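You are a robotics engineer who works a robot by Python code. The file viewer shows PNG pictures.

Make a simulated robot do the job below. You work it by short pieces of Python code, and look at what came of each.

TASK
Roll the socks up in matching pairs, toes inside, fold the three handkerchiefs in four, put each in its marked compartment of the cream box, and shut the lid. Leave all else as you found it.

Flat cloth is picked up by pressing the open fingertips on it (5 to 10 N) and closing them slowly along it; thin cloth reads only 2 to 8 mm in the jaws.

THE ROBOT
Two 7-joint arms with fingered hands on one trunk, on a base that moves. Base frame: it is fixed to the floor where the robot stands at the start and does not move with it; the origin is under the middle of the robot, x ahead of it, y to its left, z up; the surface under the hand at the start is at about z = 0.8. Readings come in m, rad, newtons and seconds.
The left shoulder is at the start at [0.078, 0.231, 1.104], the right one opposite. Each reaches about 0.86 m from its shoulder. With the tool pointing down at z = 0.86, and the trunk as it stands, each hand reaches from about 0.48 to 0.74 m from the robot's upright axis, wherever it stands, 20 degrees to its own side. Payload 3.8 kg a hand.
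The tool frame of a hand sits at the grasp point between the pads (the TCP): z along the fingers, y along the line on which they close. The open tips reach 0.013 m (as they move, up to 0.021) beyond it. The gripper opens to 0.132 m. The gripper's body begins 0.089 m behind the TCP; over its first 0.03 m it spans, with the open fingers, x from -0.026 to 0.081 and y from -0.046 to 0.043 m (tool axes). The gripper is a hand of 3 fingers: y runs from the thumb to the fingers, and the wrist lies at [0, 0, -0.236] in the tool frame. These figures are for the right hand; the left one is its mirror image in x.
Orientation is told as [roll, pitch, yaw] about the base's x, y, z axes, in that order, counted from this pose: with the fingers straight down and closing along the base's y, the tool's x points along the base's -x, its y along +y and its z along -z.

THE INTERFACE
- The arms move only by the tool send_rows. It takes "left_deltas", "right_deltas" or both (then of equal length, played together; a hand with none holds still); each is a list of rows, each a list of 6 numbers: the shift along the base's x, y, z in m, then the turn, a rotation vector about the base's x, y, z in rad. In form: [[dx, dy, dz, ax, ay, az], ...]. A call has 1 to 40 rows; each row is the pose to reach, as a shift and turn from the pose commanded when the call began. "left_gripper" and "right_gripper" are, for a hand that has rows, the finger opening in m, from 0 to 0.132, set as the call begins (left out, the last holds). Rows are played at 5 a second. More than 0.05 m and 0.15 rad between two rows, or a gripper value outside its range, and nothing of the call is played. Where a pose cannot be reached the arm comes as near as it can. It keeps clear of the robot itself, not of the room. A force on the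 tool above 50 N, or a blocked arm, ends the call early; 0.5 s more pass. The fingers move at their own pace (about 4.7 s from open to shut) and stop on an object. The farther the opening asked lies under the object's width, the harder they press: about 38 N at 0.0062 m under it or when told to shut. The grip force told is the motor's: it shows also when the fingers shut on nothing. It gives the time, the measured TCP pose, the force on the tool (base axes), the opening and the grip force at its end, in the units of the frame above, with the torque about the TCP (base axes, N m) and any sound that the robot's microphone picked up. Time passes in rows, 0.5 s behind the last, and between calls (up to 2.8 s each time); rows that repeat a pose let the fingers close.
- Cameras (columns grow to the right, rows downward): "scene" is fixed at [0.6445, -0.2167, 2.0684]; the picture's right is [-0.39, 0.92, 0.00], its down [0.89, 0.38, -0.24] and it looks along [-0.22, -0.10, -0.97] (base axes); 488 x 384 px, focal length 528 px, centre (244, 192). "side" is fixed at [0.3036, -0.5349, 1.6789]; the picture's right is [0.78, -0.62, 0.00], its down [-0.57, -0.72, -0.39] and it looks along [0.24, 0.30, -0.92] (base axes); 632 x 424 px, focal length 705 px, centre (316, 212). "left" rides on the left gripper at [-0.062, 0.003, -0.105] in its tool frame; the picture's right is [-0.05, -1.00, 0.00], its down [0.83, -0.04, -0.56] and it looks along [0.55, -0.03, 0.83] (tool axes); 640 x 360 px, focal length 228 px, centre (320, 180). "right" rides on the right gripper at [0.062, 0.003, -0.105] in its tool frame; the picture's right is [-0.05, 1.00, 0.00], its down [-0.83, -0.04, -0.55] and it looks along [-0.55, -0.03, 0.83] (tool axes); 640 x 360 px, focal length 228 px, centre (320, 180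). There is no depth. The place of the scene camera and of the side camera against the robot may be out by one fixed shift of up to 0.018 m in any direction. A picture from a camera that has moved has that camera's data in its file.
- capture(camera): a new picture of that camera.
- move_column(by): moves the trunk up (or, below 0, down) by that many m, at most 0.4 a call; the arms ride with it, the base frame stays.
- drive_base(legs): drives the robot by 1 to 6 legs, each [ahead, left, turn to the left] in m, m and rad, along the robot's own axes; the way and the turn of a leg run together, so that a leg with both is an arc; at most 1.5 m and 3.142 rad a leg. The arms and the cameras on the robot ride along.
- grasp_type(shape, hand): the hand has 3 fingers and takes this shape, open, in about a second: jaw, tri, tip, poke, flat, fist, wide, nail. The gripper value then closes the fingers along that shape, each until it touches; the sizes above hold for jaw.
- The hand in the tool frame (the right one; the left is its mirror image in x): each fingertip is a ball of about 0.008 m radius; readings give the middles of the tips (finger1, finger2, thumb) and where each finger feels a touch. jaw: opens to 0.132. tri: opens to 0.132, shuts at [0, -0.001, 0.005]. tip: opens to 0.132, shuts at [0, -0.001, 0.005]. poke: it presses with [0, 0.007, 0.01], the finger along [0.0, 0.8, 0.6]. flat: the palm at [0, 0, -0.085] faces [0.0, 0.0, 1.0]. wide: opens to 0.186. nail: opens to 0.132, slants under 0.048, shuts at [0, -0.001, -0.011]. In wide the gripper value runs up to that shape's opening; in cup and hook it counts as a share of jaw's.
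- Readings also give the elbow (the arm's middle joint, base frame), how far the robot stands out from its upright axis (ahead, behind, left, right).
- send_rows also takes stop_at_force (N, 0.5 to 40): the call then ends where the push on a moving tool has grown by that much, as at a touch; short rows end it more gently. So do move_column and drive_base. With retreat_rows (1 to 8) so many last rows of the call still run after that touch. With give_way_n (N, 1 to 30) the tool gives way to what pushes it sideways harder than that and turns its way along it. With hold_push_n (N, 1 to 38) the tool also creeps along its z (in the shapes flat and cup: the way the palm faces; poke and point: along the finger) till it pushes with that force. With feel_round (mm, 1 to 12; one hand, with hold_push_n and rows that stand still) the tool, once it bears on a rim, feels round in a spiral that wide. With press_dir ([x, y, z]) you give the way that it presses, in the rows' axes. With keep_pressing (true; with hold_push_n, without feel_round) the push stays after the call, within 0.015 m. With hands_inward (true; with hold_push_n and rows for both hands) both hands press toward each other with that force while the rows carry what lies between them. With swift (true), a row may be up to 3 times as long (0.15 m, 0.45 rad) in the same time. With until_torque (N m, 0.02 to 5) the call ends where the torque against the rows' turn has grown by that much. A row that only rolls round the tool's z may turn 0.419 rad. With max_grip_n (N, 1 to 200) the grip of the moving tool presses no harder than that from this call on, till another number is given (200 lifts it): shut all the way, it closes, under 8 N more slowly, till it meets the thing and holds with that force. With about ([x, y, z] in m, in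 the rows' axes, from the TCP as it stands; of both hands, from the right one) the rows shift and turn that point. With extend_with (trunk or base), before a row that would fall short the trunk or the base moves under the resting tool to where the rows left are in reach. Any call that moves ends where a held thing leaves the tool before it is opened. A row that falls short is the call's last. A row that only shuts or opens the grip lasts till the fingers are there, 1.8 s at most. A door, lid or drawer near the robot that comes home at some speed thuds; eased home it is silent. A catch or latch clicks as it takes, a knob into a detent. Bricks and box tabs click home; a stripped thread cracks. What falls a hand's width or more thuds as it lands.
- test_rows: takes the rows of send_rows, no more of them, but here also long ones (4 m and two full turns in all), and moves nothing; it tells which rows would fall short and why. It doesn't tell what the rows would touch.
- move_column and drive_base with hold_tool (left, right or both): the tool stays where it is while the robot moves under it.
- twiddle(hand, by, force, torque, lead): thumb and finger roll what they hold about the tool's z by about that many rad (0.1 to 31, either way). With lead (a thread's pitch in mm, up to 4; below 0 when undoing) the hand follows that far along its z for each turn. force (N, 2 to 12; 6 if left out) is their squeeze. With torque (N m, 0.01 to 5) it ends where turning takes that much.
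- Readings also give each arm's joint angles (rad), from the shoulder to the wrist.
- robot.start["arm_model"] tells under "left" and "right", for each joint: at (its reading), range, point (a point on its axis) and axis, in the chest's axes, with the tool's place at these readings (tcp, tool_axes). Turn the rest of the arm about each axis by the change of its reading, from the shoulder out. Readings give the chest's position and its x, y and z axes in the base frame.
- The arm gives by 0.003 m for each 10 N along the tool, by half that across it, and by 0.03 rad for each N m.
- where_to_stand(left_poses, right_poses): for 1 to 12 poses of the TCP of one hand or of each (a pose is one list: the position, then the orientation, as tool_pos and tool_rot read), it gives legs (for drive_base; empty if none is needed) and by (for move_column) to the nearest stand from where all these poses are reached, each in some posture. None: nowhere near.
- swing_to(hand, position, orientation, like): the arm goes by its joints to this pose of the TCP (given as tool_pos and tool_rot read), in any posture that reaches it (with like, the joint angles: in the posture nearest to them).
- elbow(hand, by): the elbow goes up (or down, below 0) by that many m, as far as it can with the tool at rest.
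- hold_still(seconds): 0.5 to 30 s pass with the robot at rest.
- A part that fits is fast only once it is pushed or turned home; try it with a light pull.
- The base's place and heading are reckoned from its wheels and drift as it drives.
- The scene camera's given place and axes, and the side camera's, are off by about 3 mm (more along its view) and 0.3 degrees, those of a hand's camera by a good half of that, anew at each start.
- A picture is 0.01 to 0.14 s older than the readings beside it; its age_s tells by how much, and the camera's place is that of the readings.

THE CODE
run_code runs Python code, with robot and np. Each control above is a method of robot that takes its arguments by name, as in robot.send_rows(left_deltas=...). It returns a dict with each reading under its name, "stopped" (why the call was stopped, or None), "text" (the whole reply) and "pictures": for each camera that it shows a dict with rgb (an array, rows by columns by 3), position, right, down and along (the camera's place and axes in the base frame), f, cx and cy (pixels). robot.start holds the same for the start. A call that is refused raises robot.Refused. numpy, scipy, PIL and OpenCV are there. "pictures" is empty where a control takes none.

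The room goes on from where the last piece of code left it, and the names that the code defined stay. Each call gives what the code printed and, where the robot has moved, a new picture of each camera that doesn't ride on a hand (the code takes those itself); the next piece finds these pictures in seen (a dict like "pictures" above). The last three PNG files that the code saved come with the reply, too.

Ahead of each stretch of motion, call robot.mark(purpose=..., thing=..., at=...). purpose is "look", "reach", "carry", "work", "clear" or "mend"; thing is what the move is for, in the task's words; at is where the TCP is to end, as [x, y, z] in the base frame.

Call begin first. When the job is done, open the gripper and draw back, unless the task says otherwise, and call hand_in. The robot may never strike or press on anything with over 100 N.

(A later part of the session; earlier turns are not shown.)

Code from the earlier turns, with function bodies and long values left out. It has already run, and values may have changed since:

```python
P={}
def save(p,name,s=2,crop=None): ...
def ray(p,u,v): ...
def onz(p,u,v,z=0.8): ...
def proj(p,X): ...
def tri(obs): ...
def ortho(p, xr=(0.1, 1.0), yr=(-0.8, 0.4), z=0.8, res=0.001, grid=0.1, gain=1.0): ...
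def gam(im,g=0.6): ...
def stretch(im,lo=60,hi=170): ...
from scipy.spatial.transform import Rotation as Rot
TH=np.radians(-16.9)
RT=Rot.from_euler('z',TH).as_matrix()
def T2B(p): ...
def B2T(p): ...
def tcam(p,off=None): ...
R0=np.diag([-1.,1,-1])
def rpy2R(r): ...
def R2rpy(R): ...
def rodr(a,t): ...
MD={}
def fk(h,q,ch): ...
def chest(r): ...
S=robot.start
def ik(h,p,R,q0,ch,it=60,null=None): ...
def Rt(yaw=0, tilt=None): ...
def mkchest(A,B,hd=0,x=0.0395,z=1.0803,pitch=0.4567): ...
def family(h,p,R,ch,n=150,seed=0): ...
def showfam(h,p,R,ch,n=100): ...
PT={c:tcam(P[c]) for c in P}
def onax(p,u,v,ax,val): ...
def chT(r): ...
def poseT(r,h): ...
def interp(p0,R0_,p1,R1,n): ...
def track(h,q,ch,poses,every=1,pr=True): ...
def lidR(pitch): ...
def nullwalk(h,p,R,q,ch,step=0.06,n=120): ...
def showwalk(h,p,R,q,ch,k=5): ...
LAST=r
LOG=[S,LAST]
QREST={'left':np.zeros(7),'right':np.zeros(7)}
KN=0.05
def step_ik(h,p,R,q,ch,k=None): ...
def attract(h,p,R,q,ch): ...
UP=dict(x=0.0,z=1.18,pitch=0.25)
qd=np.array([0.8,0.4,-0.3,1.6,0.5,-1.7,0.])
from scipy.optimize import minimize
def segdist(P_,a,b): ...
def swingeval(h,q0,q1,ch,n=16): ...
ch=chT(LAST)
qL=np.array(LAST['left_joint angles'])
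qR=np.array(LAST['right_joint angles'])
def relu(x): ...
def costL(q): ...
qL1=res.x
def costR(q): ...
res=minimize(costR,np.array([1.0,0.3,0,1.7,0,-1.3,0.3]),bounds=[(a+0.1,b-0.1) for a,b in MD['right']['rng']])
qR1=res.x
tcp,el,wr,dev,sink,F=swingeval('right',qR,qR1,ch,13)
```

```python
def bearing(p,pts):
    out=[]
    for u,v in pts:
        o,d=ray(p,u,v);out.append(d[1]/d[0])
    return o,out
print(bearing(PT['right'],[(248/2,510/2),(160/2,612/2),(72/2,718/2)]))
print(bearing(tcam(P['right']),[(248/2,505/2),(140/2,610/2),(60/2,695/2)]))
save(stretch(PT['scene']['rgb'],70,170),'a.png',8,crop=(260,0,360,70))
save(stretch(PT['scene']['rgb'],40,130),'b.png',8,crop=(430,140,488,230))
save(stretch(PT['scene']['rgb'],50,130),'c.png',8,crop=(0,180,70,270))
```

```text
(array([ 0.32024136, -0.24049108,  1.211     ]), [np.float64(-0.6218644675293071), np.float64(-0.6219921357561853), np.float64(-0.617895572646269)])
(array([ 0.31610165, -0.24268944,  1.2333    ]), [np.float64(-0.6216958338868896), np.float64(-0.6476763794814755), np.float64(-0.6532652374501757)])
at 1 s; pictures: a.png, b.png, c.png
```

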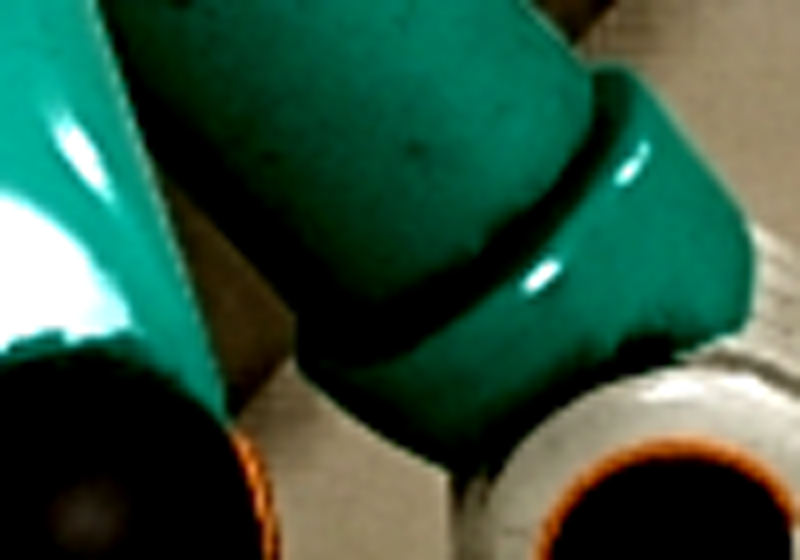

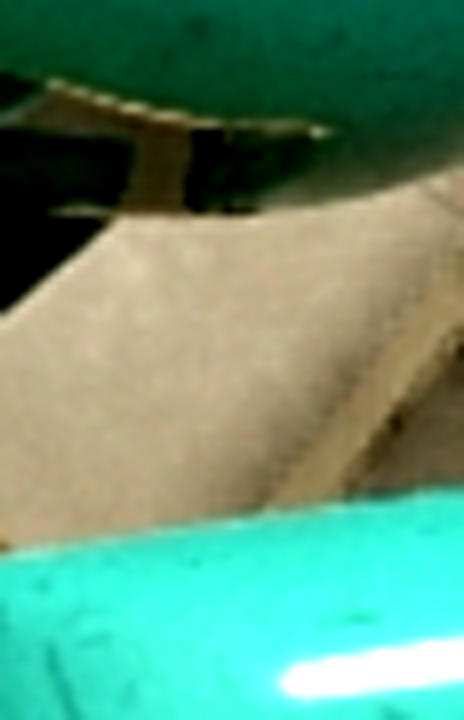

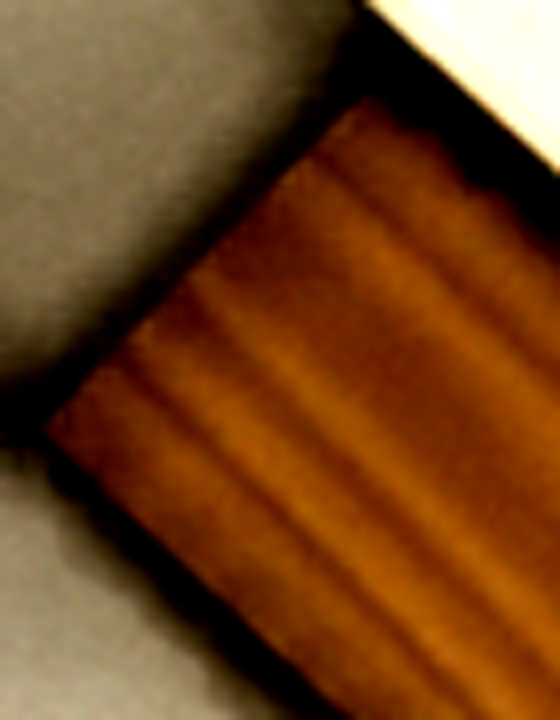

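```python
def stand(r):
    x,y,hd=r['robot x, y, heading'];p=B2T([x,y,0]);return p[0],p[1],np.degrees(hd-TH)
ch=mkchest(-0.04,-0.025,16.9,x=0.0336,z=1.097,pitch=0.4229)
chR=mkchest(0,0,0,x=0.0336,z=1.097,pitch=0.4229)
qd=np.array([1.0,0.3,0,1.8,0,-1.2,0.2])
def costR(q):
    tcp,el,wr,dev,sink,F=swingeval('right',qR,q,ch,12)
    c=300*relu(dev-0.175)**2+100*relu(sink-0.03)**2
    c+=100*(relu(tcp[:,1]+0.13)**2).sum()+100*(relu(-0.45-tcp[:,1])**2).sum()+100*(relu(0.94-el[:,2])**2).sum()+100*(relu(1.02-tcp[:,2])**2).sum()
    c+=300*(relu(-0.50-el[:,1])**2).sum()
    p,R,pts,_=fk('right',q,chR)
    c+=100*relu(-0.35-pts[3][1])**2+30*relu(-0.3-p[1])**2+30*relu(p[0]-0.74)**2
    c+=0.02*((q-qd)**2*np.array([1,1,1,1,1,1,1])).sum()
    return c
best=[]
rs=np.random.RandomState(0)
for k in range(6):
    res=minimize(costR,qd+0.4*rs.randn(7)*(k>0),bounds=[(a+0.1,b-0.1) for a,b in MD['right']['rng']]);best.append((res.fun,res.x));print(round(res.fun,3),res.x.round(2))
qR1=min(best,key=lambda a:a[0])[1]
tcp,el,wr,dev,sink,F=swingeval('right',qR,qR1,ch,13);print(dev,sink);print(np.c_[tcp,el,wr].round(3));print(F[-1][1].round(2));print(fk('right',qR1,chR)[0],fk('right',qR1,chR)[2][3])
```

```text
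0.071 [ 2.19  0.64 -0.31  0.99 -0.88 -0.96  0.2 ]
0.071 [ 2.19  0.64 -0.31  0.99 -0.88 -0.96  0.2 ]
0.071 [ 2.19  0.64 -0.31  0.99 -0.88 -0.96  0.2 ]
0.769 [ 0.12  2.47  1.07  0.98 -1.61 -0.26  0.2 ]
0.071 [ 2.19  0.64 -0.31  0.99 -0.88 -0.96  0.2 ]
0.071 [ 2.19  0.64 -0.31  0.99 -0.88 -0.96  0.2 ]
0.08363450410904053 0.0
[[ 0.337 -0.252  1.129  0.134 -0.468  1.31   0.334 -0.253  1.365]
 [ 0.393 -0.199  1.165  0.16  -0.49   1.278  0.349 -0.283  1.382]
 [ 0.44  -0.156  1.228  0.19  -0.502  1.246  0.367 -0.31   1.392]
 [ 0.477 -0.131  1.307  0.224 -0.504  1.217  0.389 -0.331  1.397]
 [ 0.508 -0.125  1.39   0.261 -0.496  1.193  0.415 -0.343  1.398]
 [ 0.535 -0.137  1.468  0.297 -0.477  1.174  0.444 -0.344  1.398]
 [ 0.561 -0.16   1.532  0.332 -0.449  1.161  0.474 -0.333  1.398]
 [ 0.589 -0.184  1.58   0.364 -0.414  1.156  0.502 -0.31   1.4  ]
 [ 0.619 -0.202  1.61   0.389 -0.372  1.158  0.525 -0.274  1.406]
 [ 0.647 -0.208  1.625  0.407 -0.325  1.166  0.541 -0.227  1.415]
 [ 0.669 -0.197  1.628  0.417 -0.274  1.179  0.547 -0.171  1.427]
 [ 0.681 -0.169  1.623  0.416 -0.222  1.196  0.541 -0.108  1.443]
 [ 0.678 -0.128  1.612  0.405 -0.171  1.216  0.521 -0.04   1.458]]
[[ 0.71 -0.25  0.66]
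 [ 0.6   0.71 -0.37]
 [-0.38  0.66  0.65]]
[ 0.65690846 -0.30733804  1.61154238] [ 0.38354444 -0.26918636  1.21571534]
at 1 s; pictures: none, as the robot has not moved
```

```python
def costR(q):
    tcp,el,wr,dev,sink,F=swingeval('right',qR,q,ch,12)
    c=300*relu(dev-0.18)**2+100*relu(sink-0.03)**2
    c+=100*(relu(tcp[:,1]+0.13)**2).sum()+100*(relu(-0.45-tcp[:,1])**2).sum()+100*(relu(0.94-el[:,2])**2).sum()+100*(relu(1.02-tcp[:,2])**2).sum()
    c+=300*(relu(-0.50-el[:,1])**2).sum()+10*(relu(tcp[:,2]-1.3)**2).sum()
    p,R,pts,_=fk('right',q,chR)
    c+=100*relu(-0.36-pts[3][1])**2+30*relu(-0.34-p[1])**2+30*relu(p[0]-0.80)**2+30*relu(q[5]+0.5)**2
    c+=0.02*((q-qd)**2*np.array([1,1,1,1,1,1,1])).sum()
    return c
best=[]
for k in range(6):
    res=minimize(costR,qd+0.4*rs.randn(7)*(k>0),bounds=[(a+0.1,b-0.1) for a,b in MD['right']['rng']]);best.append((res.fun,res.x));print(round(res.fun,3),res.x.round(2))
qR1=min(best,key=lambda a:a[0])[1]
tcp,el,wr,dev,sink,F=swingeval('right',qR,qR1,ch,13);print(dev,sink);print(np.c_[tcp,el,wr].round(3));print(F[-1][1].round(2));print(fk('right',qR1,chR)[0],fk('right',qR1,chR)[2][3])
```

```text
0.045 [ 1.3   0.69 -0.69  1.17 -0.91 -1.18  0.2 ]
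0.045 [ 1.3   0.69 -0.69  1.17 -0.91 -1.18  0.2 ]
0.045 [ 1.3   0.69 -0.69  1.17 -0.91 -1.18  0.2 ]
0.045 [ 1.3   0.69 -0.69  1.17 -0.91 -1.18  0.2 ]
0.045 [ 1.3   0.69 -0.69  1.17 -0.91 -1.18  0.2 ]
0.045 [ 1.3   0.69 -0.69  1.17 -0.91 -1.18  0.2 ]
0.17935558193372123 0.0
[[ 0.337 -0.252  1.129  0.134 -0.468  1.31   0.334 -0.253  1.365]
 [ 0.398 -0.205  1.134  0.165 -0.487  1.281  0.369 -0.281  1.356]
 [ 0.459 -0.167  1.154  0.197 -0.499  1.248  0.406 -0.304  1.339]
 [ 0.521 -0.141  1.18   0.228 -0.503  1.214  0.444 -0.321  1.313]
 [ 0.583 -0.128  1.205  0.259 -0.501  1.179  0.481 -0.328  1.28 ]
 [ 0.644 -0.128  1.223  0.287 -0.492  1.143  0.517 -0.327  1.241]
 [ 0.701 -0.136  1.227  0.314 -0.475  1.108  0.549 -0.315  1.198]
 [ 0.752 -0.147  1.216  0.337 -0.453  1.074  0.577 -0.292  1.152]
 [ 0.793 -0.157  1.191  0.356 -0.424  1.042  0.598 -0.26   1.106]
 [ 0.822 -0.161  1.154  0.372 -0.39   1.013  0.612 -0.219  1.06 ]
 [ 0.835 -0.158  1.11   0.382 -0.353  0.987  0.618 -0.171  1.017]
 [ 0.832 -0.147  1.064  0.388 -0.311  0.965  0.614 -0.117  0.978]
 [ 0.813 -0.128  1.02   0.388 -0.268  0.946  0.601 -0.059  0.942]]
[[ 0.34  0.28  0.9 ]
 [-0.    0.96 -0.29]
 [-0.94  0.1   0.33]]
[ 0.78659701 -0.34691099  1.01986391] [ 0.33853821 -0.35650358  0.94622259]
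at 1 s; pictures: none, as the robot has not moved
```

```python
def costR2(q):
    tcp,el,wr,dev,sink,F=swingeval('right',qR,q,ch,12)
    return costR(q)+100*(relu(1.06-wr[:,2])**2).sum()+100*(relu(1.0-el[:,2])**2).sum()
res=minimize(costR2,qR1,bounds=[(a+0.1,b-0.1) for a,b in MD['right']['rng']]);qR1=res.x;print(res.fun,qR1.round(2))
tcp,el,wr,dev,sink,F=swingeval('right',qR,qR1,ch,7);print(dev,sink);print(np.c_[tcp,el,wr].round(3));print(F[-1][1].round(2));print(fk('right',qR1,chR)[0],fk('right',qR1,chR)[2][3])
def fl(a): return [float(x) for x in a]
def mark(purpose,thing,atT): robot.mark(purpose=purpose,thing=thing,at=fl(T2B(atT)))
def rep(r,full=False):
    global LAST
    LAST=r;LOG.append({k:v for k,v in r.items() if k!='pictures'})
    print('t',r['t'],'stand',np.round(stand(r),3),'stopped:',r['stopped'])
    for h in ['left','right']:
        p,R=poseT(r,h)
        print(' ',h[0].upper(),'p',p.round(4),'z',R[:,2].round(2),'y',R[:,1].round(2),'w %.4f gf %.1f'%(r[h+'_width'],r[h+'_finger_force']),'F',B2T(r[h+'_wrist_force']).round(1),'el',B2T(r[h+'_elbow']).round(3),'q',np.round(r[h+'_joint angles'],2))
    known=('t:','left_tool','left_wrist','left_torque','left_width','left_finger_force','left_shape','left_fingertips','left_joint','left_elbow','right_tool','right_wrist','right_torque','right_width','right_finger_force','right_shape','right_fingertips','right_joint','right_elbow','trunk travel','robot x','stands out','chest','stopped')
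    for l in r['text'].split('\n'):
        if full or not l.startswith(known): print('   >',l)
def drive_to(A,B,psi,**kw):
    a,b,h=stand(LAST);d=np.array([A-a,B-b]);dh=np.radians(psi-h);h=np.radians(h)
    loc=np.array([[np.cos(h),np.sin(h)],[-np.sin(h),np.cos(h)]])@d
    if abs(dh)>1e-4:
        V=np.array([[np.sin(dh),-(1-np.cos(dh))],[1-np.cos(dh),np.sin(dh)]])/dh;loc=np.linalg.solve(V,loc)
    r=robot.drive_base(legs=[fl([loc[0],loc[1],dh])],**kw);rep(r);return r
mark('mend','left arm off the wall',[0.39,0.05,1.07])
drive_to(-0.04,-0.022,16.9)
```

```text
0.04937299021832224 [ 1.56  0.69 -0.74  1.08 -0.7  -1.34  0.2 ]
0.17961562920191745 0.0
[[ 0.337 -0.252  1.129  0.134 -0.468  1.31   0.334 -0.253  1.365]
 [ 0.459 -0.159  1.176  0.195 -0.5    1.248  0.401 -0.308  1.35 ]
 [ 0.582 -0.126  1.26   0.26  -0.499  1.182  0.476 -0.333  1.304]
 [ 0.702 -0.146  1.307  0.321 -0.467  1.122  0.549 -0.313  1.24 ]
 [ 0.799 -0.174  1.284  0.373 -0.407  1.072  0.606 -0.248  1.17 ]
 [ 0.846 -0.17   1.21   0.407 -0.326  1.036  0.634 -0.145  1.108]
 [ 0.823 -0.128  1.127  0.417 -0.232  1.016  0.624 -0.02   1.059]]
[[ 0.39  0.37  0.84]
 [ 0.15  0.88 -0.46]
 [-0.91  0.31  0.29]]
[ 0.79610414 -0.34908885  1.12739805] [ 0.37734226 -0.33059118  1.01645623]
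t 2.5 stand [-0.038 -0.02  16.785] stopped: None
  L p [0.3914 0.0576 1.0662] z [ 0.02  0.01 -1.  ] y [-0.28  0.96  0.  ] w 0.1319 gf 0.1 F [-0.1  0.3 -0.2] el [0.183 0.268 1.355] q [ 2.83  0.62 -1.95  1.54 -0.69  1.31 -0.4 ]
  R p [ 0.34   -0.2491  1.1285] z [ 0.01  0.   -1.  ] y [-0.29  0.96  0.  ] w 0.1319 gf 0.1 F [ 0.1 -0.3 -0.1] el [ 0.137 -0.466  1.31 ] q [ 1.02  2.4  -0.07  2.09 -0.65  1.66  2.15]
   > the left forearm leant on something, up to 7 N
   > stops so far: 1
at 3 s; pictures: scene, side
```

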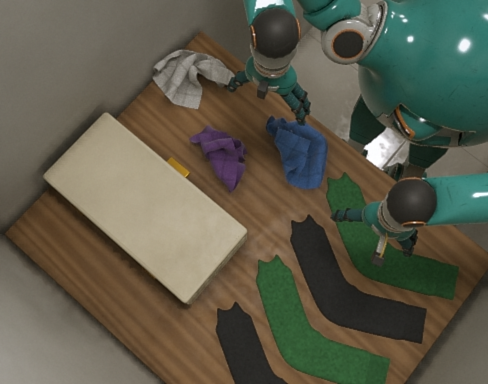

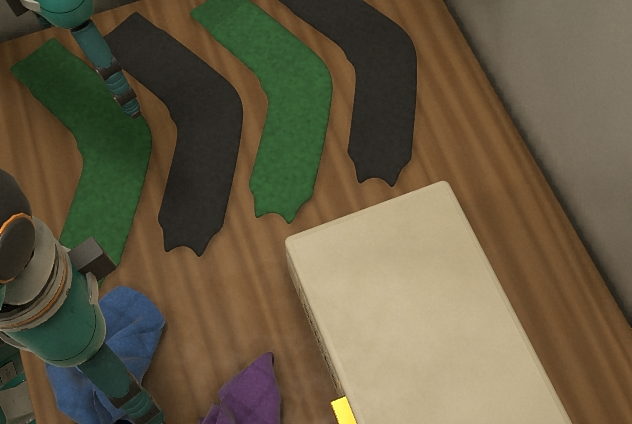

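```python
def handpts(h,p,R,w=0.132):
    s=1 if h=='right' else -1
    L=np.array([[0.02,w/2+0.017,0.013],[-0.02,w/2+0.017,0.013],[0,-w/2-0.017,0.013],[0.081*s,0.02,-0.089],[0.081*s,-0.02,-0.12],[0,0.05,-0.089],[0,-0.05,-0.089]])
    return p+L@R.T
ch=chT(LAST);qR=np.array(LAST['right_joint angles'])
def costR3(q):
    tcp,el,wr,dev,sink,F=swingeval('right',qR,q,ch,12)
    hp=np.array([handpts('right',f[0],f[1]) for f in F])
    return costR2(q)+1000*relu(hp[...,0].max()-0.85)**2
res=minimize(costR3,qR1,bounds=[(a+0.1,b-0.1) for a,b in MD['right']['rng']]);qR1=res.x;print(res.fun,qR1.round(2))
tcp,el,wr,dev,sink,F=swingeval('right',qR,qR1,ch,13);print(dev,sink);print(np.c_[tcp,el,wr].round(3));print(F[-1][1].round(2));print(fk('right',qR1,chR)[0],fk('right',qR1,chR)[2][3])
hp=np.array([handpts('right',f[0],f[1]) for f in F]);print(hp.reshape(-1,3).max(0),hp.reshape(-1,3).min(0))
```

```text
0.05060217523123382 [ 1.55  0.76 -0.8   1.16 -0.89 -1.36  0.22]
0.12480260484142128 0.0
[[ 0.34  -0.249  1.129  0.138 -0.466  1.31   0.338 -0.25   1.365]
 [ 0.403 -0.201  1.14   0.166 -0.485  1.281  0.369 -0.28   1.36 ]
 [ 0.465 -0.161  1.169  0.196 -0.496  1.25   0.403 -0.304  1.347]
 [ 0.527 -0.136  1.207  0.227 -0.501  1.218  0.439 -0.32   1.327]
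 [ 0.588 -0.126  1.246  0.258 -0.498  1.187  0.475 -0.327  1.301]
 [ 0.646 -0.129  1.277  0.289 -0.487  1.157  0.511 -0.323  1.27 ]
 [ 0.701 -0.14   1.295  0.318 -0.47   1.128  0.545 -0.309  1.237]
 [ 0.748 -0.153  1.299  0.345 -0.445  1.102  0.575 -0.283  1.203]
 [ 0.786 -0.164  1.289  0.37  -0.415  1.079  0.6   -0.247  1.17 ]
 [ 0.812 -0.168  1.268  0.39  -0.379  1.059  0.618 -0.203  1.138]
 [ 0.824 -0.163  1.24   0.406 -0.339  1.043  0.628 -0.15   1.108]
 [ 0.82  -0.15   1.21   0.416 -0.296  1.031  0.63  -0.093  1.082]
 [ 0.8   -0.129  1.181  0.421 -0.25   1.022  0.622 -0.032  1.06 ]]
[[ 0.57  0.33  0.75]
 [ 0.01  0.91 -0.41]
 [-0.82  0.24  0.52]]
[ 0.76938467 -0.3453285   1.18266784] [ 0.37171602 -0.35113813  1.0224626 ]
[ 0.8515171  -0.04691398  1.34265993] [ 0.25620475 -0.32789198  1.04804573]
at 3 s; pictures: none, as the robot has not moved
```

```python
def swing(h,q):
    p,R,pts,_=fk(h,q,chT(LAST))
    r=robot.swing_to(hand=h,position=fl(T2B(p)),orientation=fl(R2rpy(RT@R)),like=fl(q));rep(r);return r
mark('reach','lid of the cream box',fk('right',qR1,chT(LAST))[0])
swing('right',qR1)
```

```text
Traceback (most recent call last):
  File "code19", line 6, in <module>
    swing('right',qR1)
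    ~~~~~^^^^^^^^^^^^^
  File "code19", line 4, in swing
    r=robot.swing_to(hand=h,position=fl(T2B(p)),orientation=fl(R2rpy(RT@R)),like=fl(q));rep(r);return r
Refused: it found no way there; nothing moved
at 3 s; pictures: scene, side
```

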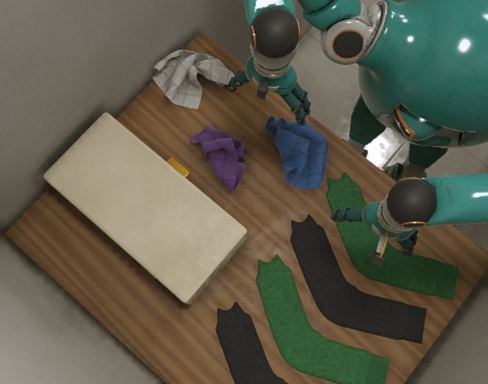

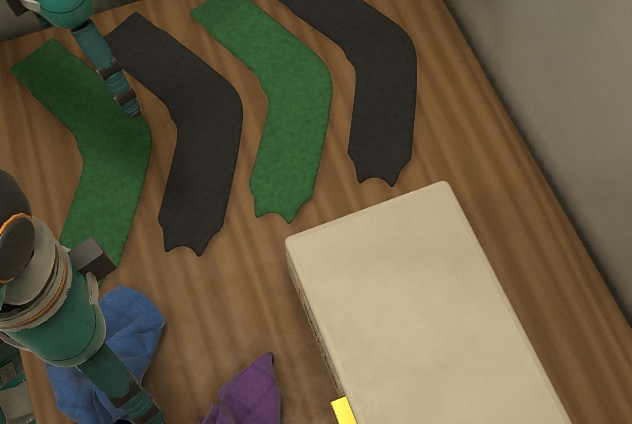

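```python
def pdev(tcp):
    t=np.linspace(0,1,len(tcp))[:,None];return np.linalg.norm(tcp-(tcp[0]*(1-t)+tcp[-1]*t),axis=1).max()
def costR4(q):
    tcp,el,wr,dev,sink,F=swingeval('right',qR,q,ch,12)
    hp=np.array([handpts('right',f[0],f[1]) for f in F])
    c=300*relu(pdev(tcp)-0.15)**2+100*relu(sink-0.02)**2+1000*relu(hp[...,0].max()-0.83)**2
    c+=100*(relu(tcp[:,1]+0.14)**2).sum()+100*(relu(-0.45-tcp[:,1])**2).sum()+100*(relu(1.02-tcp[:,2])**2).sum()
    c+=300*(relu(-0.495-el[:,1])**2).sum()+10*(relu(tcp[:,2]-1.35)**2).sum()+100*(relu(1.06-wr[:,2])**2).sum()+100*(relu(1.0-el[:,2])**2).sum()
    c+=30*relu(q[5]+0.5)**2+30*relu(q[1]-1.1)**2+100*(relu(wr[:,1]+0.12)**2).sum()
    c+=0.01*((q-qd)**2).sum()
    return c
res=minimize(costR4,qR1,bounds=[(a+0.1,b-0.1) for a,b in MD['right']['rng']]);qR2=res.x;print(res.fun,qR2.round(2))
tcp,el,wr,dev,sink,F=swingeval('right',qR,qR2,ch,13);print(dev,pdev(tcp),sink);print(np.c_[tcp,el,wr].round(3));print(F[-1][1].round(2));print(fk('right',qR2,chR)[0],fk('right',qR2,chR)[2][3])
```

```text
0.04174634566518972 [ 1.47  0.9  -0.45  1.19 -1.23 -0.81  0.49]
0.0850024713324285 0.14909731183783761 0.0
[[ 0.34  -0.249  1.129  0.138 -0.466  1.31   0.338 -0.25   1.365]
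 [ 0.399 -0.21   1.142  0.164 -0.483  1.284  0.363 -0.275  1.366]
 [ 0.456 -0.176  1.169  0.19  -0.494  1.257  0.39  -0.297  1.361]
 [ 0.511 -0.152  1.206  0.218 -0.5    1.228  0.419 -0.315  1.35 ]
 [ 0.563 -0.14   1.246  0.246 -0.5    1.199  0.45  -0.328  1.334]
 [ 0.613 -0.138  1.284  0.274 -0.493  1.171  0.483 -0.333  1.314]
 [ 0.658 -0.145  1.316  0.301 -0.481  1.144  0.515 -0.331  1.29 ]
 [ 0.7   -0.157  1.338  0.327 -0.463  1.119  0.546 -0.32   1.264]
 [ 0.737 -0.171  1.349  0.351 -0.44   1.095  0.574 -0.301  1.237]
 [ 0.767 -0.183  1.349  0.372 -0.412  1.074  0.6   -0.274  1.209]
 [ 0.79  -0.189  1.34   0.389 -0.379  1.056  0.621 -0.238  1.181]
 [ 0.804 -0.189  1.323  0.403 -0.343  1.04   0.637 -0.196  1.155]
 [ 0.807 -0.18   1.301  0.413 -0.305  1.028  0.646 -0.148  1.131]]
[[ 0.73 -0.01  0.68]
 [ 0.14  0.98 -0.14]
 [-0.67  0.19  0.72]]
[ 0.7612385  -0.39602583  1.3020593 ] [ 0.3485509  -0.40099263  1.02840585]
at 3 s; pictures: none, as the robot has not moved
```

```python
mark('reach','lid of the cream box',fk('right',qR2,chT(LAST))[0])
try: swing('right',qR2)
except robot.Refused as e: print('refused',e)
```

```text
refused it found no way there; nothing moved
at 3 s; pictures: scene, side
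```

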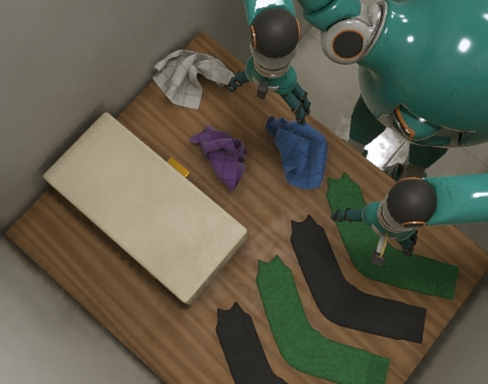

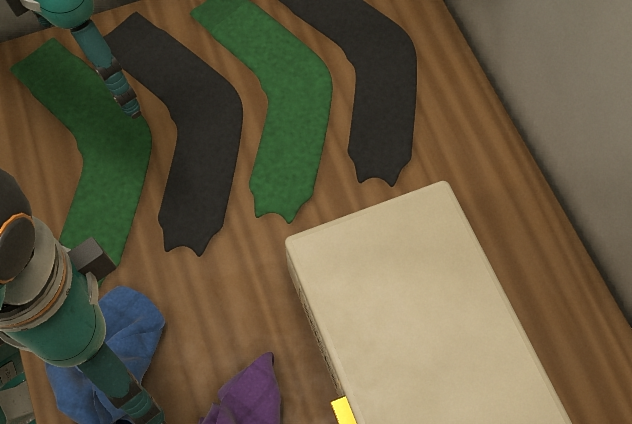

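```python
qL=np.array(LAST['left_joint angles'])
qdL=np.array([1.2,0.0,-0.3,1.4,0.3,-1.4,1.0])
rw=fk('right',qR,ch)
def costL(q):
    tcp,el,wr,dev,sink,F=swingeval('left',qL,q,ch,10)
    hp=np.array([handpts('left',f[0],f[1]) for f in F])
    c=300*relu(dev-0.17)**2+300*relu(pdev(tcp)-0.19)**2+100*relu(sink-0.03)**2+1000*relu(hp[...,0].max()-0.84)**2+1000*relu(hp[...,1].max()-0.3)**2
    c+=300*(relu(el[1:,1]-np.maximum(0.22,0.268-0.012*np.arange(1,10)))**2).sum()+100*(relu(wr[:,1]-0.22)**2).sum()
    d=segdist(tcp,rw[0],rw[2][5]);c+=100*(relu(0.24-d)**2).sum()
    c+=100*(relu(0.97-el[:,2])**2).sum()+100*(relu(1.0-tcp[:,2])**2).sum()+100*(relu(1.02-wr[:,2])**2).sum()+10*(relu(tcp[:,2]-1.4)**2).sum()
    c+=30*relu(q[5]+0.5)**2
    c+=0.02*((q-qdL)**2*np.array([1,1,2,1,1,1,0.1])).sum()
    return c
best=[]
for k in range(12):
    res=minimize(costL,qdL+0.7*rs.randn(7)*(k>0),bounds=[(a+0.1,b-0.1) for a,b in MD['left']['rng']]);best.append((res.fun,res.x));print(round(res.fun,3),res.x.round(2))
qL1=min(best,key=lambda a:a[0])[1]
tcp,el,wr,dev,sink,F=swingeval('left',qL,qL1,ch,9);print(dev,pdev(tcp),sink);print(np.c_[tcp,el,wr].round(2));print(F[-1][1].round(2))
```

```text
0.211 [ 1.98 -0.15 -1.29  2.41  1.35 -0.5   1.  ]
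0.106 [ 1.98 -0.01 -1.46  0.61 -0.7  -0.8   1.  ]
0.106 [ 1.98 -0.01 -1.46  0.61 -0.7  -0.8   1.  ]
0.211 [ 1.98 -0.15 -1.29  2.41  1.35 -0.5   1.  ]
0.211 [ 1.98 -0.15 -1.29  2.41  1.35 -0.5   1.  ]
0.106 [ 1.98 -0.01 -1.46  0.61 -0.7  -0.8   1.  ]
0.211 [ 1.98 -0.15 -1.29  2.41  1.35 -0.5   1.  ]
0.211 [ 1.98 -0.15 -1.29  2.41  1.35 -0.5   1.  ]
0.211 [ 1.98 -0.15 -1.29  2.41  1.35 -0.5   1.  ]
0.211 [ 1.98 -0.15 -1.29  2.41  1.35 -0.5   1.  ]
0.106 [ 1.98 -0.01 -1.46  0.61 -0.7  -0.8   1.  ]
0.106 [ 1.98 -0.01 -1.46  0.61 -0.7  -0.8   1.  ]
0.16639099106641161 0.18926257195518742 0.01237836943637416
[[ 0.39  0.06  1.07  0.18  0.27  1.36  0.39  0.06  1.3 ]
 [ 0.45 -0.02  1.05  0.21  0.25  1.33  0.41  0.04  1.28]
 [ 0.5  -0.09  1.06  0.24  0.24  1.3   0.44  0.02  1.25]
 [ 0.55 -0.15  1.07  0.26  0.23  1.26  0.46  0.01  1.22]
 [ 0.6  -0.18  1.1   0.28  0.21  1.22  0.48  0.    1.19]
 [ 0.65 -0.18  1.12  0.29  0.2   1.18  0.5  -0.01  1.15]
 [ 0.69 -0.16  1.14  0.29  0.19  1.14  0.51 -0.01  1.11]
 [ 0.73 -0.11  1.13  0.29  0.17  1.11  0.52 -0.02  1.07]
 [ 0.74 -0.05  1.11  0.29  0.16  1.07  0.52 -0.02  1.02]]
[[-0.3  -0.24  0.92]
 [ 0.36 -0.93 -0.12]
 [ 0.88  0.29  0.37]]
at 3 s; pictures: none, as the robot has not moved
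```

```python
mark('reach','socks',fk('left',qL1,chT(LAST))[0])
try: swing('left',qL1)
except robot.Refused as e: print('refused',e)
```

```text
refused it found no way there; nothing moved
at 3 s; pictures: scene, side
```

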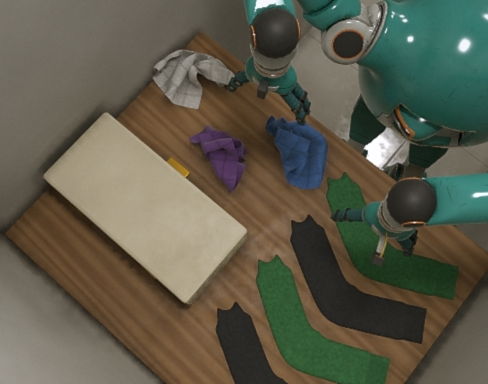

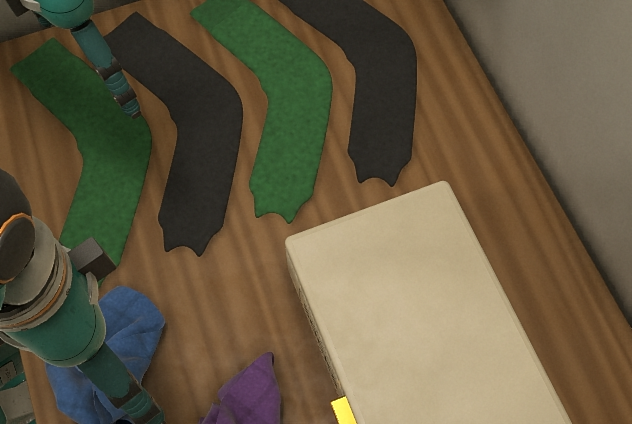

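```python
mark('reach','socks',[0.41,-0.03,1.07])
drive_to(-0.04,-0.005,3)
ch=chT(LAST);qL=np.array(LAST['left_joint angles']);qR=np.array(LAST['right_joint angles']);rw=fk('right',qR,ch)
def costL(q):
    tcp,el,wr,dev,sink,F=swingeval('left',qL,q,ch,10)
    hp=np.array([handpts('left',f[0],f[1]) for f in F])
    c=300*relu(dev-0.15)**2+300*relu(pdev(tcp)-0.18)**2+100*relu(sink-0.02)**2+1000*relu(hp[...,0].max()-0.82)**2+1000*relu(hp[...,1].max()-0.28)**2
    c+=300*(relu(el[1:,1]-0.225)**2).sum()+100*(relu(wr[:,1]-0.2)**2).sum()
    d=segdist(tcp,rw[0],rw[2][5]);c+=100*(relu(0.28-d)**2).sum()
    c+=100*(relu(0.97-el[:,2])**2).sum()+100*(relu(1.05-tcp[:,2])**2).sum()+100*(relu(1.04-wr[:,2])**2).sum()+10*(relu(tcp[:,2]-1.4)**2).sum()
    c+=30*relu(q[5]+0.5)**2
    f=fk('left',q,mkchest(-0.04,-0.03,27,x=0.0336,z=1.097,pitch=0.4229))
    c+=300*relu(f[2][3][1]-0.24)**2+300*relu(f[2][5][1]-0.25)**2+300*relu(f[0][1]-0.2)**2
    c+=0.02*((q-qdL)**2*np.array([1,1,2,1,1,1,0.1])).sum()
    return c
res=minimize(costL,qL1,bounds=[(a+0.1,b-0.1) for a,b in MD['left']['rng']]);qL2=res.x;print(res.fun,qL2.round(2))
tcp,el,wr,dev,sink,F=swingeval('left',qL,qL2,ch,9);print(dev,pdev(tcp),sink);print(np.c_[tcp,el,wr].round(2));print(F[-1][1].round(2))
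```

```text
t 4.1 stand [-0.04  -0.007  3.034] stopped: None
  L p [ 0.395  -0.033   1.0665] z [ 0.02  0.01 -1.  ] y [-0.05  1.    0.  ] w 0.1319 gf 0.1 F [0.  0.  0.1] el [0.244 0.221 1.355] q [ 2.83  0.62 -1.95  1.54 -0.69  1.31 -0.4 ]
  R p [ 0.2719 -0.318   1.1288] z [ 0.01  0.   -1.  ] y [-0.06  1.    0.  ] w 0.1319 gf 0.0 F [ 0.  -0.1  0.2] el [ 0.023 -0.48   1.31 ] q [ 1.02  2.4  -0.07  2.09 -0.65  1.66  2.15]
   > stops so far: 1
0.13722487147130702 [ 2.02  0.12 -1.58  0.53 -0.99 -0.8   1.  ]
0.15188752146776377 0.17538655614029383 0.0071812489497882215
[[ 0.4  -0.03  1.07  0.24  0.22  1.36  0.39 -0.03  1.3 ]
 [ 0.45 -0.11  1.06  0.27  0.21  1.33  0.42 -0.05  1.29]
 [ 0.5  -0.18  1.07  0.29  0.19  1.3   0.45 -0.06  1.26]
 [ 0.56 -0.23  1.09  0.31  0.18  1.27  0.47 -0.07  1.24]
 [ 0.61 -0.26  1.12  0.32  0.17  1.23  0.5  -0.07  1.21]
 [ 0.66 -0.27  1.14  0.33  0.15  1.2   0.52 -0.07  1.17]
 [ 0.7  -0.25  1.16  0.34  0.14  1.16  0.54 -0.07  1.13]
 [ 0.73 -0.21  1.17  0.34  0.13  1.12  0.56 -0.07  1.09]
 [ 0.74 -0.15  1.17  0.33  0.12  1.08  0.56 -0.06  1.04]]
[[-0.54 -0.37  0.75]
 [ 0.11 -0.92 -0.37]
 [ 0.83 -0.12  0.54]]
at 4 s; pictures: scene, side
```

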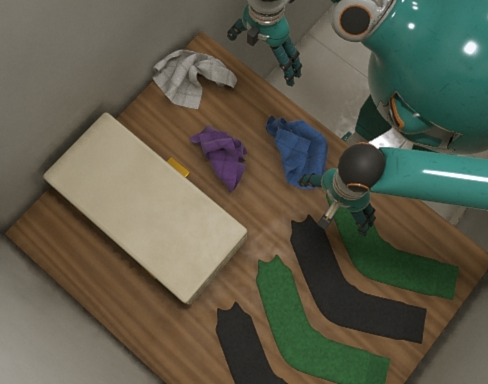

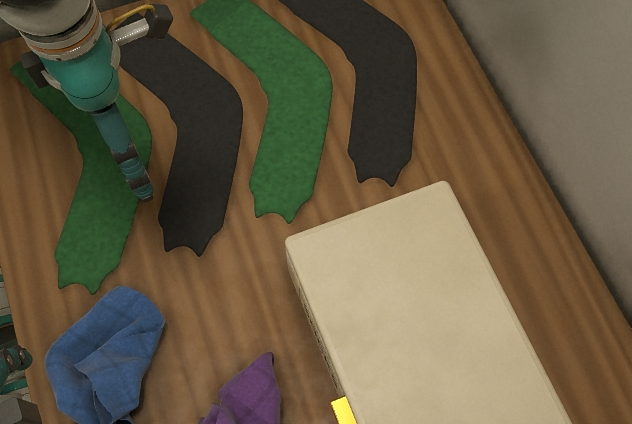

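```python
mark('reach','socks',fk('left',qL2,chT(LAST))[0])
try: swing('left',qL2)
except robot.Refused as e: print('refused',e)
```

```text
refused it found no way there; nothing moved
at 4 s; pictures: scene, side
```

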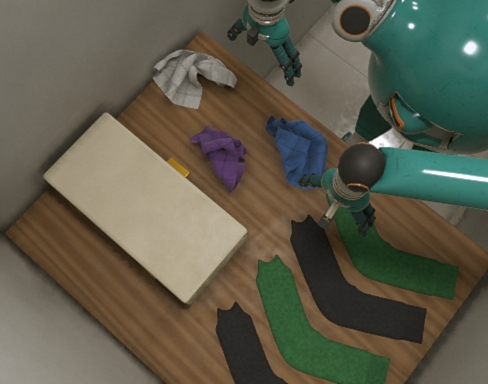

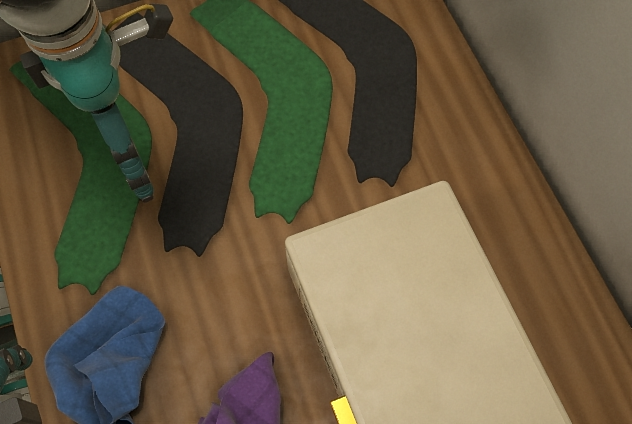

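```python
def poseB(p,R): return fl(T2B(p))+fl(R2rpy(RT@R))
for q in [qL2,np.array([1.9,0.1,-1.2,0.35,-0.5,-0.2,1.0]),np.array([1.9,0.1,-1.2,0.35,-0.5,-0.2,-0.3])]:
    p,R,pts,_=fk('left',q,chT(LAST))
    print(np.round(poseB(p,R),2),robot.where_to_stand(left_poses=[poseB(p,R)])['text'])
    alt=fl(T2B(p))+fl(Rot.from_matrix(RT@R@R0.T).as_euler('XYZ'))
    print('   alt',np.round(alt,2),robot.where_to_stand(left_poses=[alt])['text'])
    p0,R0_=poseT(LAST,'left')
    print('   ',robot.test_rows(left_deltas=[fl(T2B(p-p0))+fl(T2B(Rot.from_matrix(R@R0_.T).as_rotvec()))])['text'].split('\n')[0])
try: robot.swing_to(hand='left',position=[0.3,0,3.0],orientation=[0,0,0])
except robot.Refused as e: print('refused',e)
```

```text
[ 0.67 -0.36  1.17 -2.92  0.99 -0.49] legs: [[0.15, 0.0, 0.0]]
by: 0.0
   alt [ 0.67 -0.36  1.17 -2.32 -0.66  0.9 ] legs: [[0.15, -0.075, 0.0]]
by: 0.0
    every row is in reach
[ 0.75 -0.33  1.01  1.5   0.91 -2.32] legs: [[0.15, 0.0, 0.0]]
by: 0.0
   alt [ 0.75 -0.33  1.01 -1.51 -0.88  2.28] legs: [[0.075, -0.15, 0.0], [0.0, 0.0, -1.047]]
by: 0.0
    left hand would fall short: row 1 (row 1: joint 3, 5 at its end (1 is at the shoulder); short by 0.016 m and 0.122 rad; another posture of the arm reaches the last pose; with extend_with the robot looks for a place from which the rows are in reach)
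[ 0.75 -0.33  1.01 -1.5   0.92  0.93] legs: [[0.15, 0.0, 0.0]]
by: 0.0
   alt [ 0.75 -0.33  1.01 -1.51 -0.88  0.98] legs: [[0.15, -0.075, 0.0]]
by: 0.0
    every row is in reach
refused it found no way there; nothing moved
at 4 s; pictures: scene, side
```

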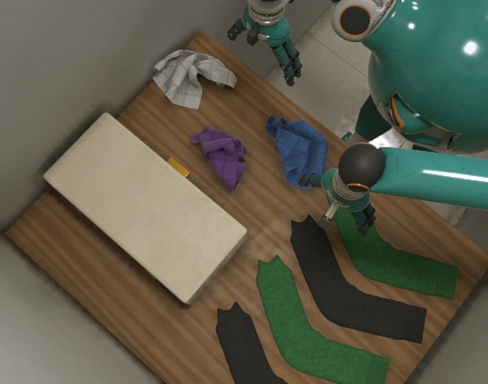

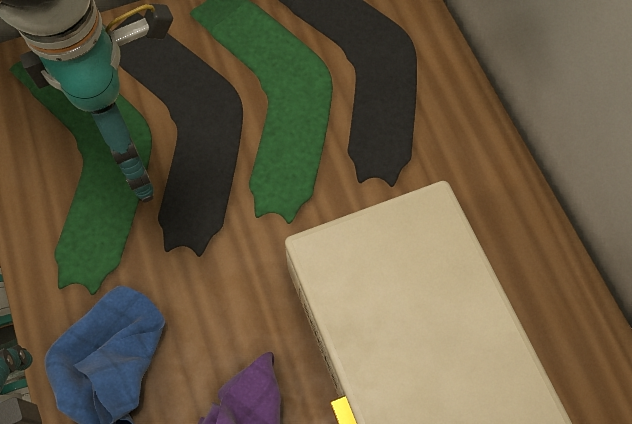

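```python
ch=chT(LAST);sh=fk('left',qL,ch)[2][1];print(sh)
def reachq(Rtab,pose_rot=None):
    out=[]
    for d in [0.40,0.45,0.5,0.55,0.58,0.61]:
        w=sh+np.array([d,-0.05,0]);p=w+0.236*Rtab[:,2]
        ps=poseB(p,Rtab)
        r=robot.where_to_stand(left_poses=[ps]);out.append((d,r.get('legs'),r.get('by')))
    print(np.round(ps[3:],2),out)
reachq(Rt(0))
reachq(Rt(0,[0,-60,0]))
reachq(Rt(90,[0,-60,0]))
reachq(Rt(180,[0,-120,0]))
```

```text
[0.02140982 0.2270823  1.12090556]
[ 0.    0.   -0.29] [(0.4, [], 0.0), (0.45, [], 0.0), (0.5, [], 0.0), (0.55, [[0.075, 0.0, 0.0]], 0.0), (0.58, [[0.075, -0.075, 0.0]], 0.0), (0.61, [[0.15, 0.0, 0.0]], 0.0)]
[ 0.   -1.05 -0.29] [(0.4, [], 0.0), (0.45, [], 0.0), (0.5, [], 0.0), (0.55, [[0.075, 0.0, 0.0]], 0.0), (0.58, [[0.075, -0.075, 0.0]], 0.0), (0.61, [[0.15, 0.0, 0.0]], 0.0)]
[-1.05 -0.    1.28] [(0.4, [], 0.0), (0.45, [], 0.0), (0.5, [], 0.0), (0.55, [[0.075, 0.0, 0.0]], 0.0), (0.58, [[0.075, -0.075, 0.0]], 0.0), (0.61, [[0.15, 0.0, 0.0]], 0.0)]
[ 3.14  1.05 -0.29] [(0.4, [], 0.0), (0.45, [], 0.0), (0.5, [], 0.0), (0.55, [[0.075, 0.0, 0.0]], 0.0), (0.58, [[0.075, -0.075, 0.0]], 0.0), (0.61, [[0.15, 0.0, 0.0]], 0.0)]
at 4 s; pictures: scene, side
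```

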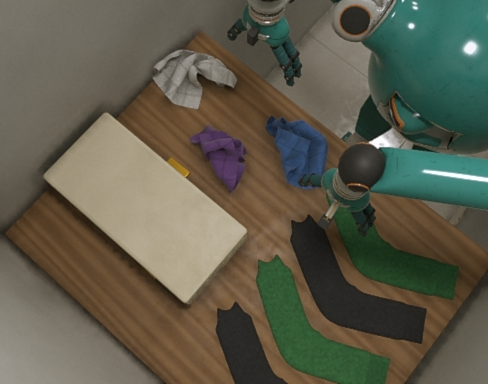

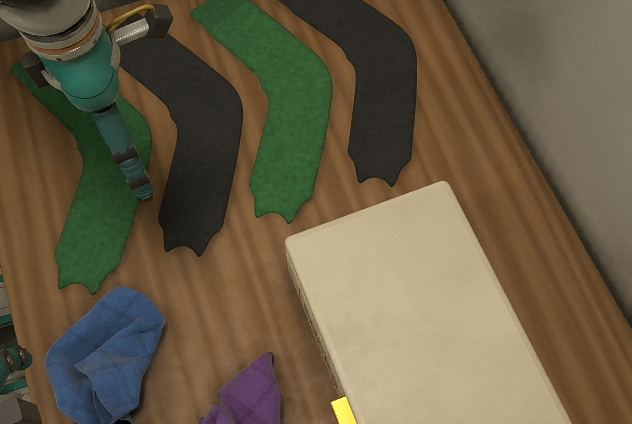

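```python
def costL(q):
    tcp,el,wr,dev,sink,F=swingeval('left',qL,q,ch,10)
    hp=np.array([handpts('left',f[0],f[1]) for f in F])
    c=300*relu(dev-0.15)**2+300*relu(pdev(tcp)-0.18)**2+100*relu(sink-0.02)**2+1000*relu(hp[...,0].max()-0.82)**2+1000*relu(hp[...,1].max()-0.28)**2
    c+=300*(relu(el[1:,1]-0.235)**2).sum()+100*(relu(wr[:,1]-0.22)**2).sum()
    d=segdist(tcp,rw[0],rw[2][5]);c+=100*(relu(0.26-d)**2).sum()
    c+=100*(relu(0.97-el[:,2])**2).sum()+100*(relu(1.05-tcp[:,2])**2).sum()+100*(relu(1.04-wr[:,2])**2).sum()+1*(relu(tcp[:,2]-1.45)**2).sum()
    c+=30*relu(q[5]+0.4)**2+30*relu(1.45-q[3])**2+30*relu(q[3]-2.0)**2
    c+=0.02*((q-qdL)**2*np.array([1,1,2,1,1,1,0.1])).sum()
    return c
best=[]
for k in range(10):
    res=minimize(costL,qdL+0.8*rs.randn(7)*(k>0),bounds=[(a+0.2,b-0.2) for a,b in MD['left']['rng']]);best.append((res.fun,res.x));print(round(res.fun,3),res.x.round(2))
qL3=min(best,key=lambda a:a[0])[1]
tcp,el,wr,dev,sink,F=swingeval('left',qL,qL3,ch,9);print(dev,pdev(tcp),sink);print(np.c_[tcp,el,wr].round(2));print(F[-1][1].round(2))
```

```text
0.137 [ 2.15  0.52 -1.76  1.45 -0.76 -1.2   1.  ]
2.091 [ 2.02 -0.2  -1.01  2.08  1.27 -0.36  0.99]
0.137 [ 2.15  0.52 -1.76  1.45 -0.76 -1.2   1.  ]
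2.091 [ 2.02 -0.2  -1.01  2.08  1.27 -0.36  0.99]
0.137 [ 2.15  0.52 -1.76  1.45 -0.76 -1.2   1.  ]
0.137 [ 2.15  0.52 -1.76  1.45 -0.76 -1.2   1.  ]
2.091 [ 2.02 -0.2  -1.01  2.08  1.27 -0.36  0.99]
0.137 [ 2.15  0.52 -1.76  1.45 -0.76 -1.2   1.  ]
0.137 [ 2.15  0.52 -1.76  1.45 -0.76 -1.2   1.  ]
2.075 [ 2.16 -0.2  -1.22  2.07  1.43 -0.37  0.99]
0.15161697447245606 0.1590290366030364 0.019387410722957688
[[ 0.4  -0.03  1.07  0.24  0.22  1.36  0.39 -0.03  1.3 ]
 [ 0.43 -0.1   1.05  0.26  0.22  1.34  0.41 -0.03  1.27]
 [ 0.46 -0.16  1.05  0.28  0.22  1.31  0.42 -0.03  1.24]
 [ 0.49 -0.2   1.06  0.3   0.22  1.29  0.43 -0.03  1.21]
 [ 0.52 -0.23  1.09  0.31  0.23  1.27  0.44 -0.03  1.18]
 [ 0.55 -0.24  1.12  0.32  0.23  1.24  0.45 -0.03  1.15]
 [ 0.58 -0.22  1.15  0.33  0.23  1.21  0.46 -0.03  1.12]
 [ 0.61 -0.18  1.18  0.34  0.23  1.19  0.46 -0.02  1.08]
 [ 0.62 -0.13  1.19  0.35  0.24  1.16  0.46 -0.02  1.05]]
[[-0.45 -0.6   0.66]
 [ 0.39 -0.8  -0.46]
 [ 0.8   0.06  0.59]]
at 4 s; pictures: none, as the robot has not moved
```

```python
mark('reach','socks',fk('left',qL3,chT(LAST))[0])
try: swing('left',qL3)
except robot.Refused as e: print('refused',e)
```

```text
refused it found no way there; nothing moved
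at 4 s; pictures: scene, side
```

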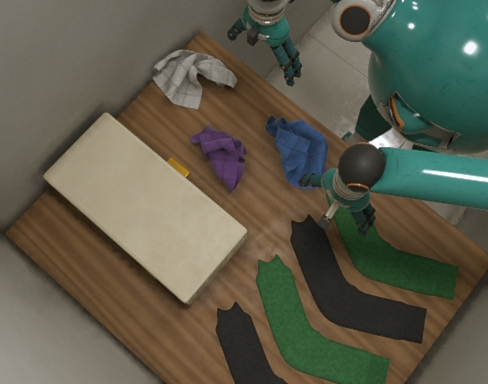

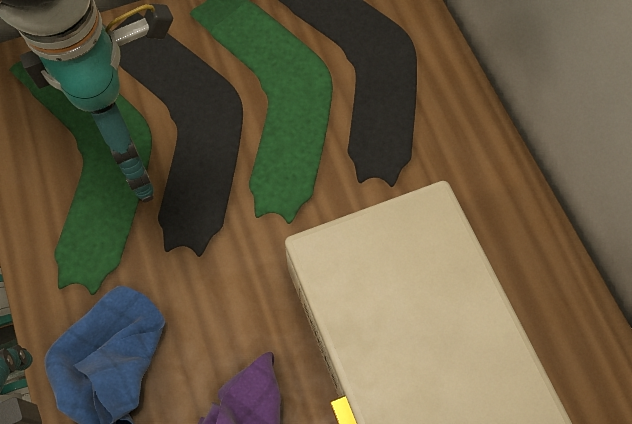

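```python
for t in [0.8,0.5,0.3]:
    q=qL+(qL2-qL)*t
    mark('reach','socks',fk('left',q,chT(LAST))[0])
    try:
        swing('left',q);print('ok',t,q.round(2));break
    except robot.Refused as e: print('refused',t,e)
```

```text
refused 0.8 it found no way there; nothing moved
t 6.0 stand [-0.04  -0.007  3.034] stopped: None
  L p [ 0.6085 -0.2611  1.116 ] z [ 0.46 -0.8  -0.38] y [-0.55  0.08 -0.83] w 0.1319 gf 0.0 F [-0.9  0.5  0.4] el [0.321 0.167 1.233] q [ 2.43  0.37 -1.76  1.04 -0.84  0.25  0.3 ]
  R p [ 0.2719 -0.3181  1.1288] z [ 0.01  0.   -1.  ] y [-0.06  1.    0.  ] w 0.1319 gf 0.1 F [-0.2 -0.1  0. ] el [ 0.023 -0.48   1.31 ] q [ 1.02  2.4  -0.07  2.09 -0.65  1.67  2.15]
   > stops so far: 1
ok 0.5 [ 2.43  0.37 -1.76  1.03 -0.84  0.26  0.3 ]
at 6 s; pictures: scene, side
```

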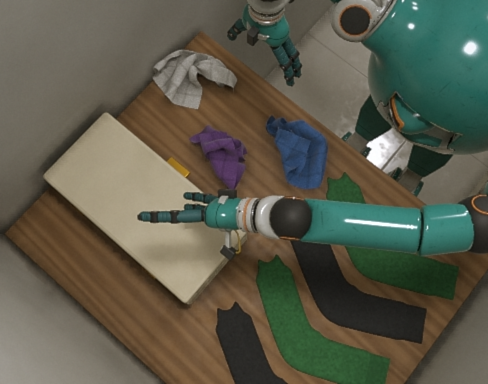

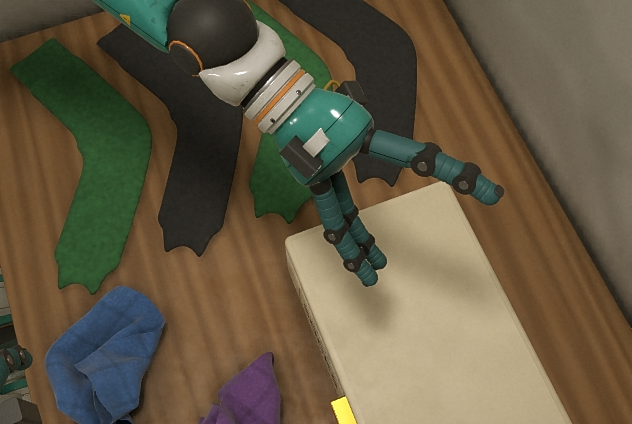

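```python
ch=chT(LAST);qL=np.array(LAST['left_joint angles'])
chL=mkchest(-0.04,-0.03,27,x=0.0336,z=1.097,pitch=0.4229)
qdL=np.array([1.3,0.1,-0.3,1.5,0.3,-1.3,1.0])
def costL(q):
    tcp,el,wr,dev,sink,F=swingeval('left',qL,q,ch,10)
    hp=np.array([handpts('left',f[0],f[1]) for f in F])
    c=300*relu(pdev(tcp)-0.12)**2+100*relu(sink-0.02)**2+1000*relu(hp[...,0].max()-0.78)**2+1000*relu(hp[...,1].max()-0.26)**2
    c+=300*(relu(el[1:,1]-0.21)**2).sum()+100*(relu(wr[:,1]-0.2)**2).sum()
    c+=100*(relu(0.96-el[:,2])**2).sum()+100*(relu(1.08-tcp[:,2])**2).sum()+100*(relu(1.04-wr[:,2])**2).sum()+1*(relu(tcp[:,2]-1.3)**2).sum()
    f=fk('left',q,chL)
    c+=300*relu(f[2][3][1]-0.235)**2+300*relu(f[2][5][1]-0.24)**2+300*relu(f[0][1]-0.18)**2+30*relu(0.14-f[0][1])**2
    c+=0.02*((q-qdL)**2*np.array([1,1,1,1,1,1,0.3])).sum()
    return c
res=minimize(costL,qdL,bounds=[(a+0.2,b-0.2) for a,b in MD['left']['rng']]);qL4=res.x;print(res.fun,qL4.round(2))
tcp,el,wr,dev,sink,F=swingeval('left',qL,qL4,ch,9);print(dev,pdev(tcp),sink);print(np.c_[tcp,el,wr].round(2));print(F[-1][1].round(2))
f=fk('left',qL4,chL);print(f[0],f[2][3],f[2][5])
```

```text
0.03563783568119268 [ 1.9   0.07 -1.14  0.94 -0.29 -1.14  1.  ]
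0.07985345755429603 0.12212750634150829 0.0
[[ 0.61 -0.26  1.12  0.32  0.17  1.23  0.5  -0.07  1.21]
 [ 0.6  -0.29  1.14  0.33  0.16  1.21  0.5  -0.09  1.19]
 [ 0.61 -0.31  1.16  0.33  0.15  1.19  0.49 -0.1   1.17]
 [ 0.62 -0.31  1.18  0.34  0.15  1.17  0.49 -0.11  1.15]
 [ 0.64 -0.29  1.19  0.34  0.14  1.14  0.48 -0.12  1.13]
 [ 0.66 -0.27  1.18  0.34  0.13  1.12  0.48 -0.13  1.11]
 [ 0.68 -0.23  1.16  0.34  0.13  1.1   0.47 -0.14  1.1 ]
 [ 0.7  -0.19  1.13  0.33  0.12  1.08  0.47 -0.14  1.08]
 [ 0.7  -0.15  1.08  0.33  0.12  1.06  0.47 -0.15  1.06]]
[[-0.   -0.08  1.  ]
 [ 0.86 -0.52 -0.04]
 [ 0.52  0.85  0.06]]
[0.69769882 0.13747042 1.08155237] [0.24436438 0.23551892 1.05773128] [0.47877609 0.05001277 1.06589519]
at 6 s; pictures: none, as the robot has not moved
```

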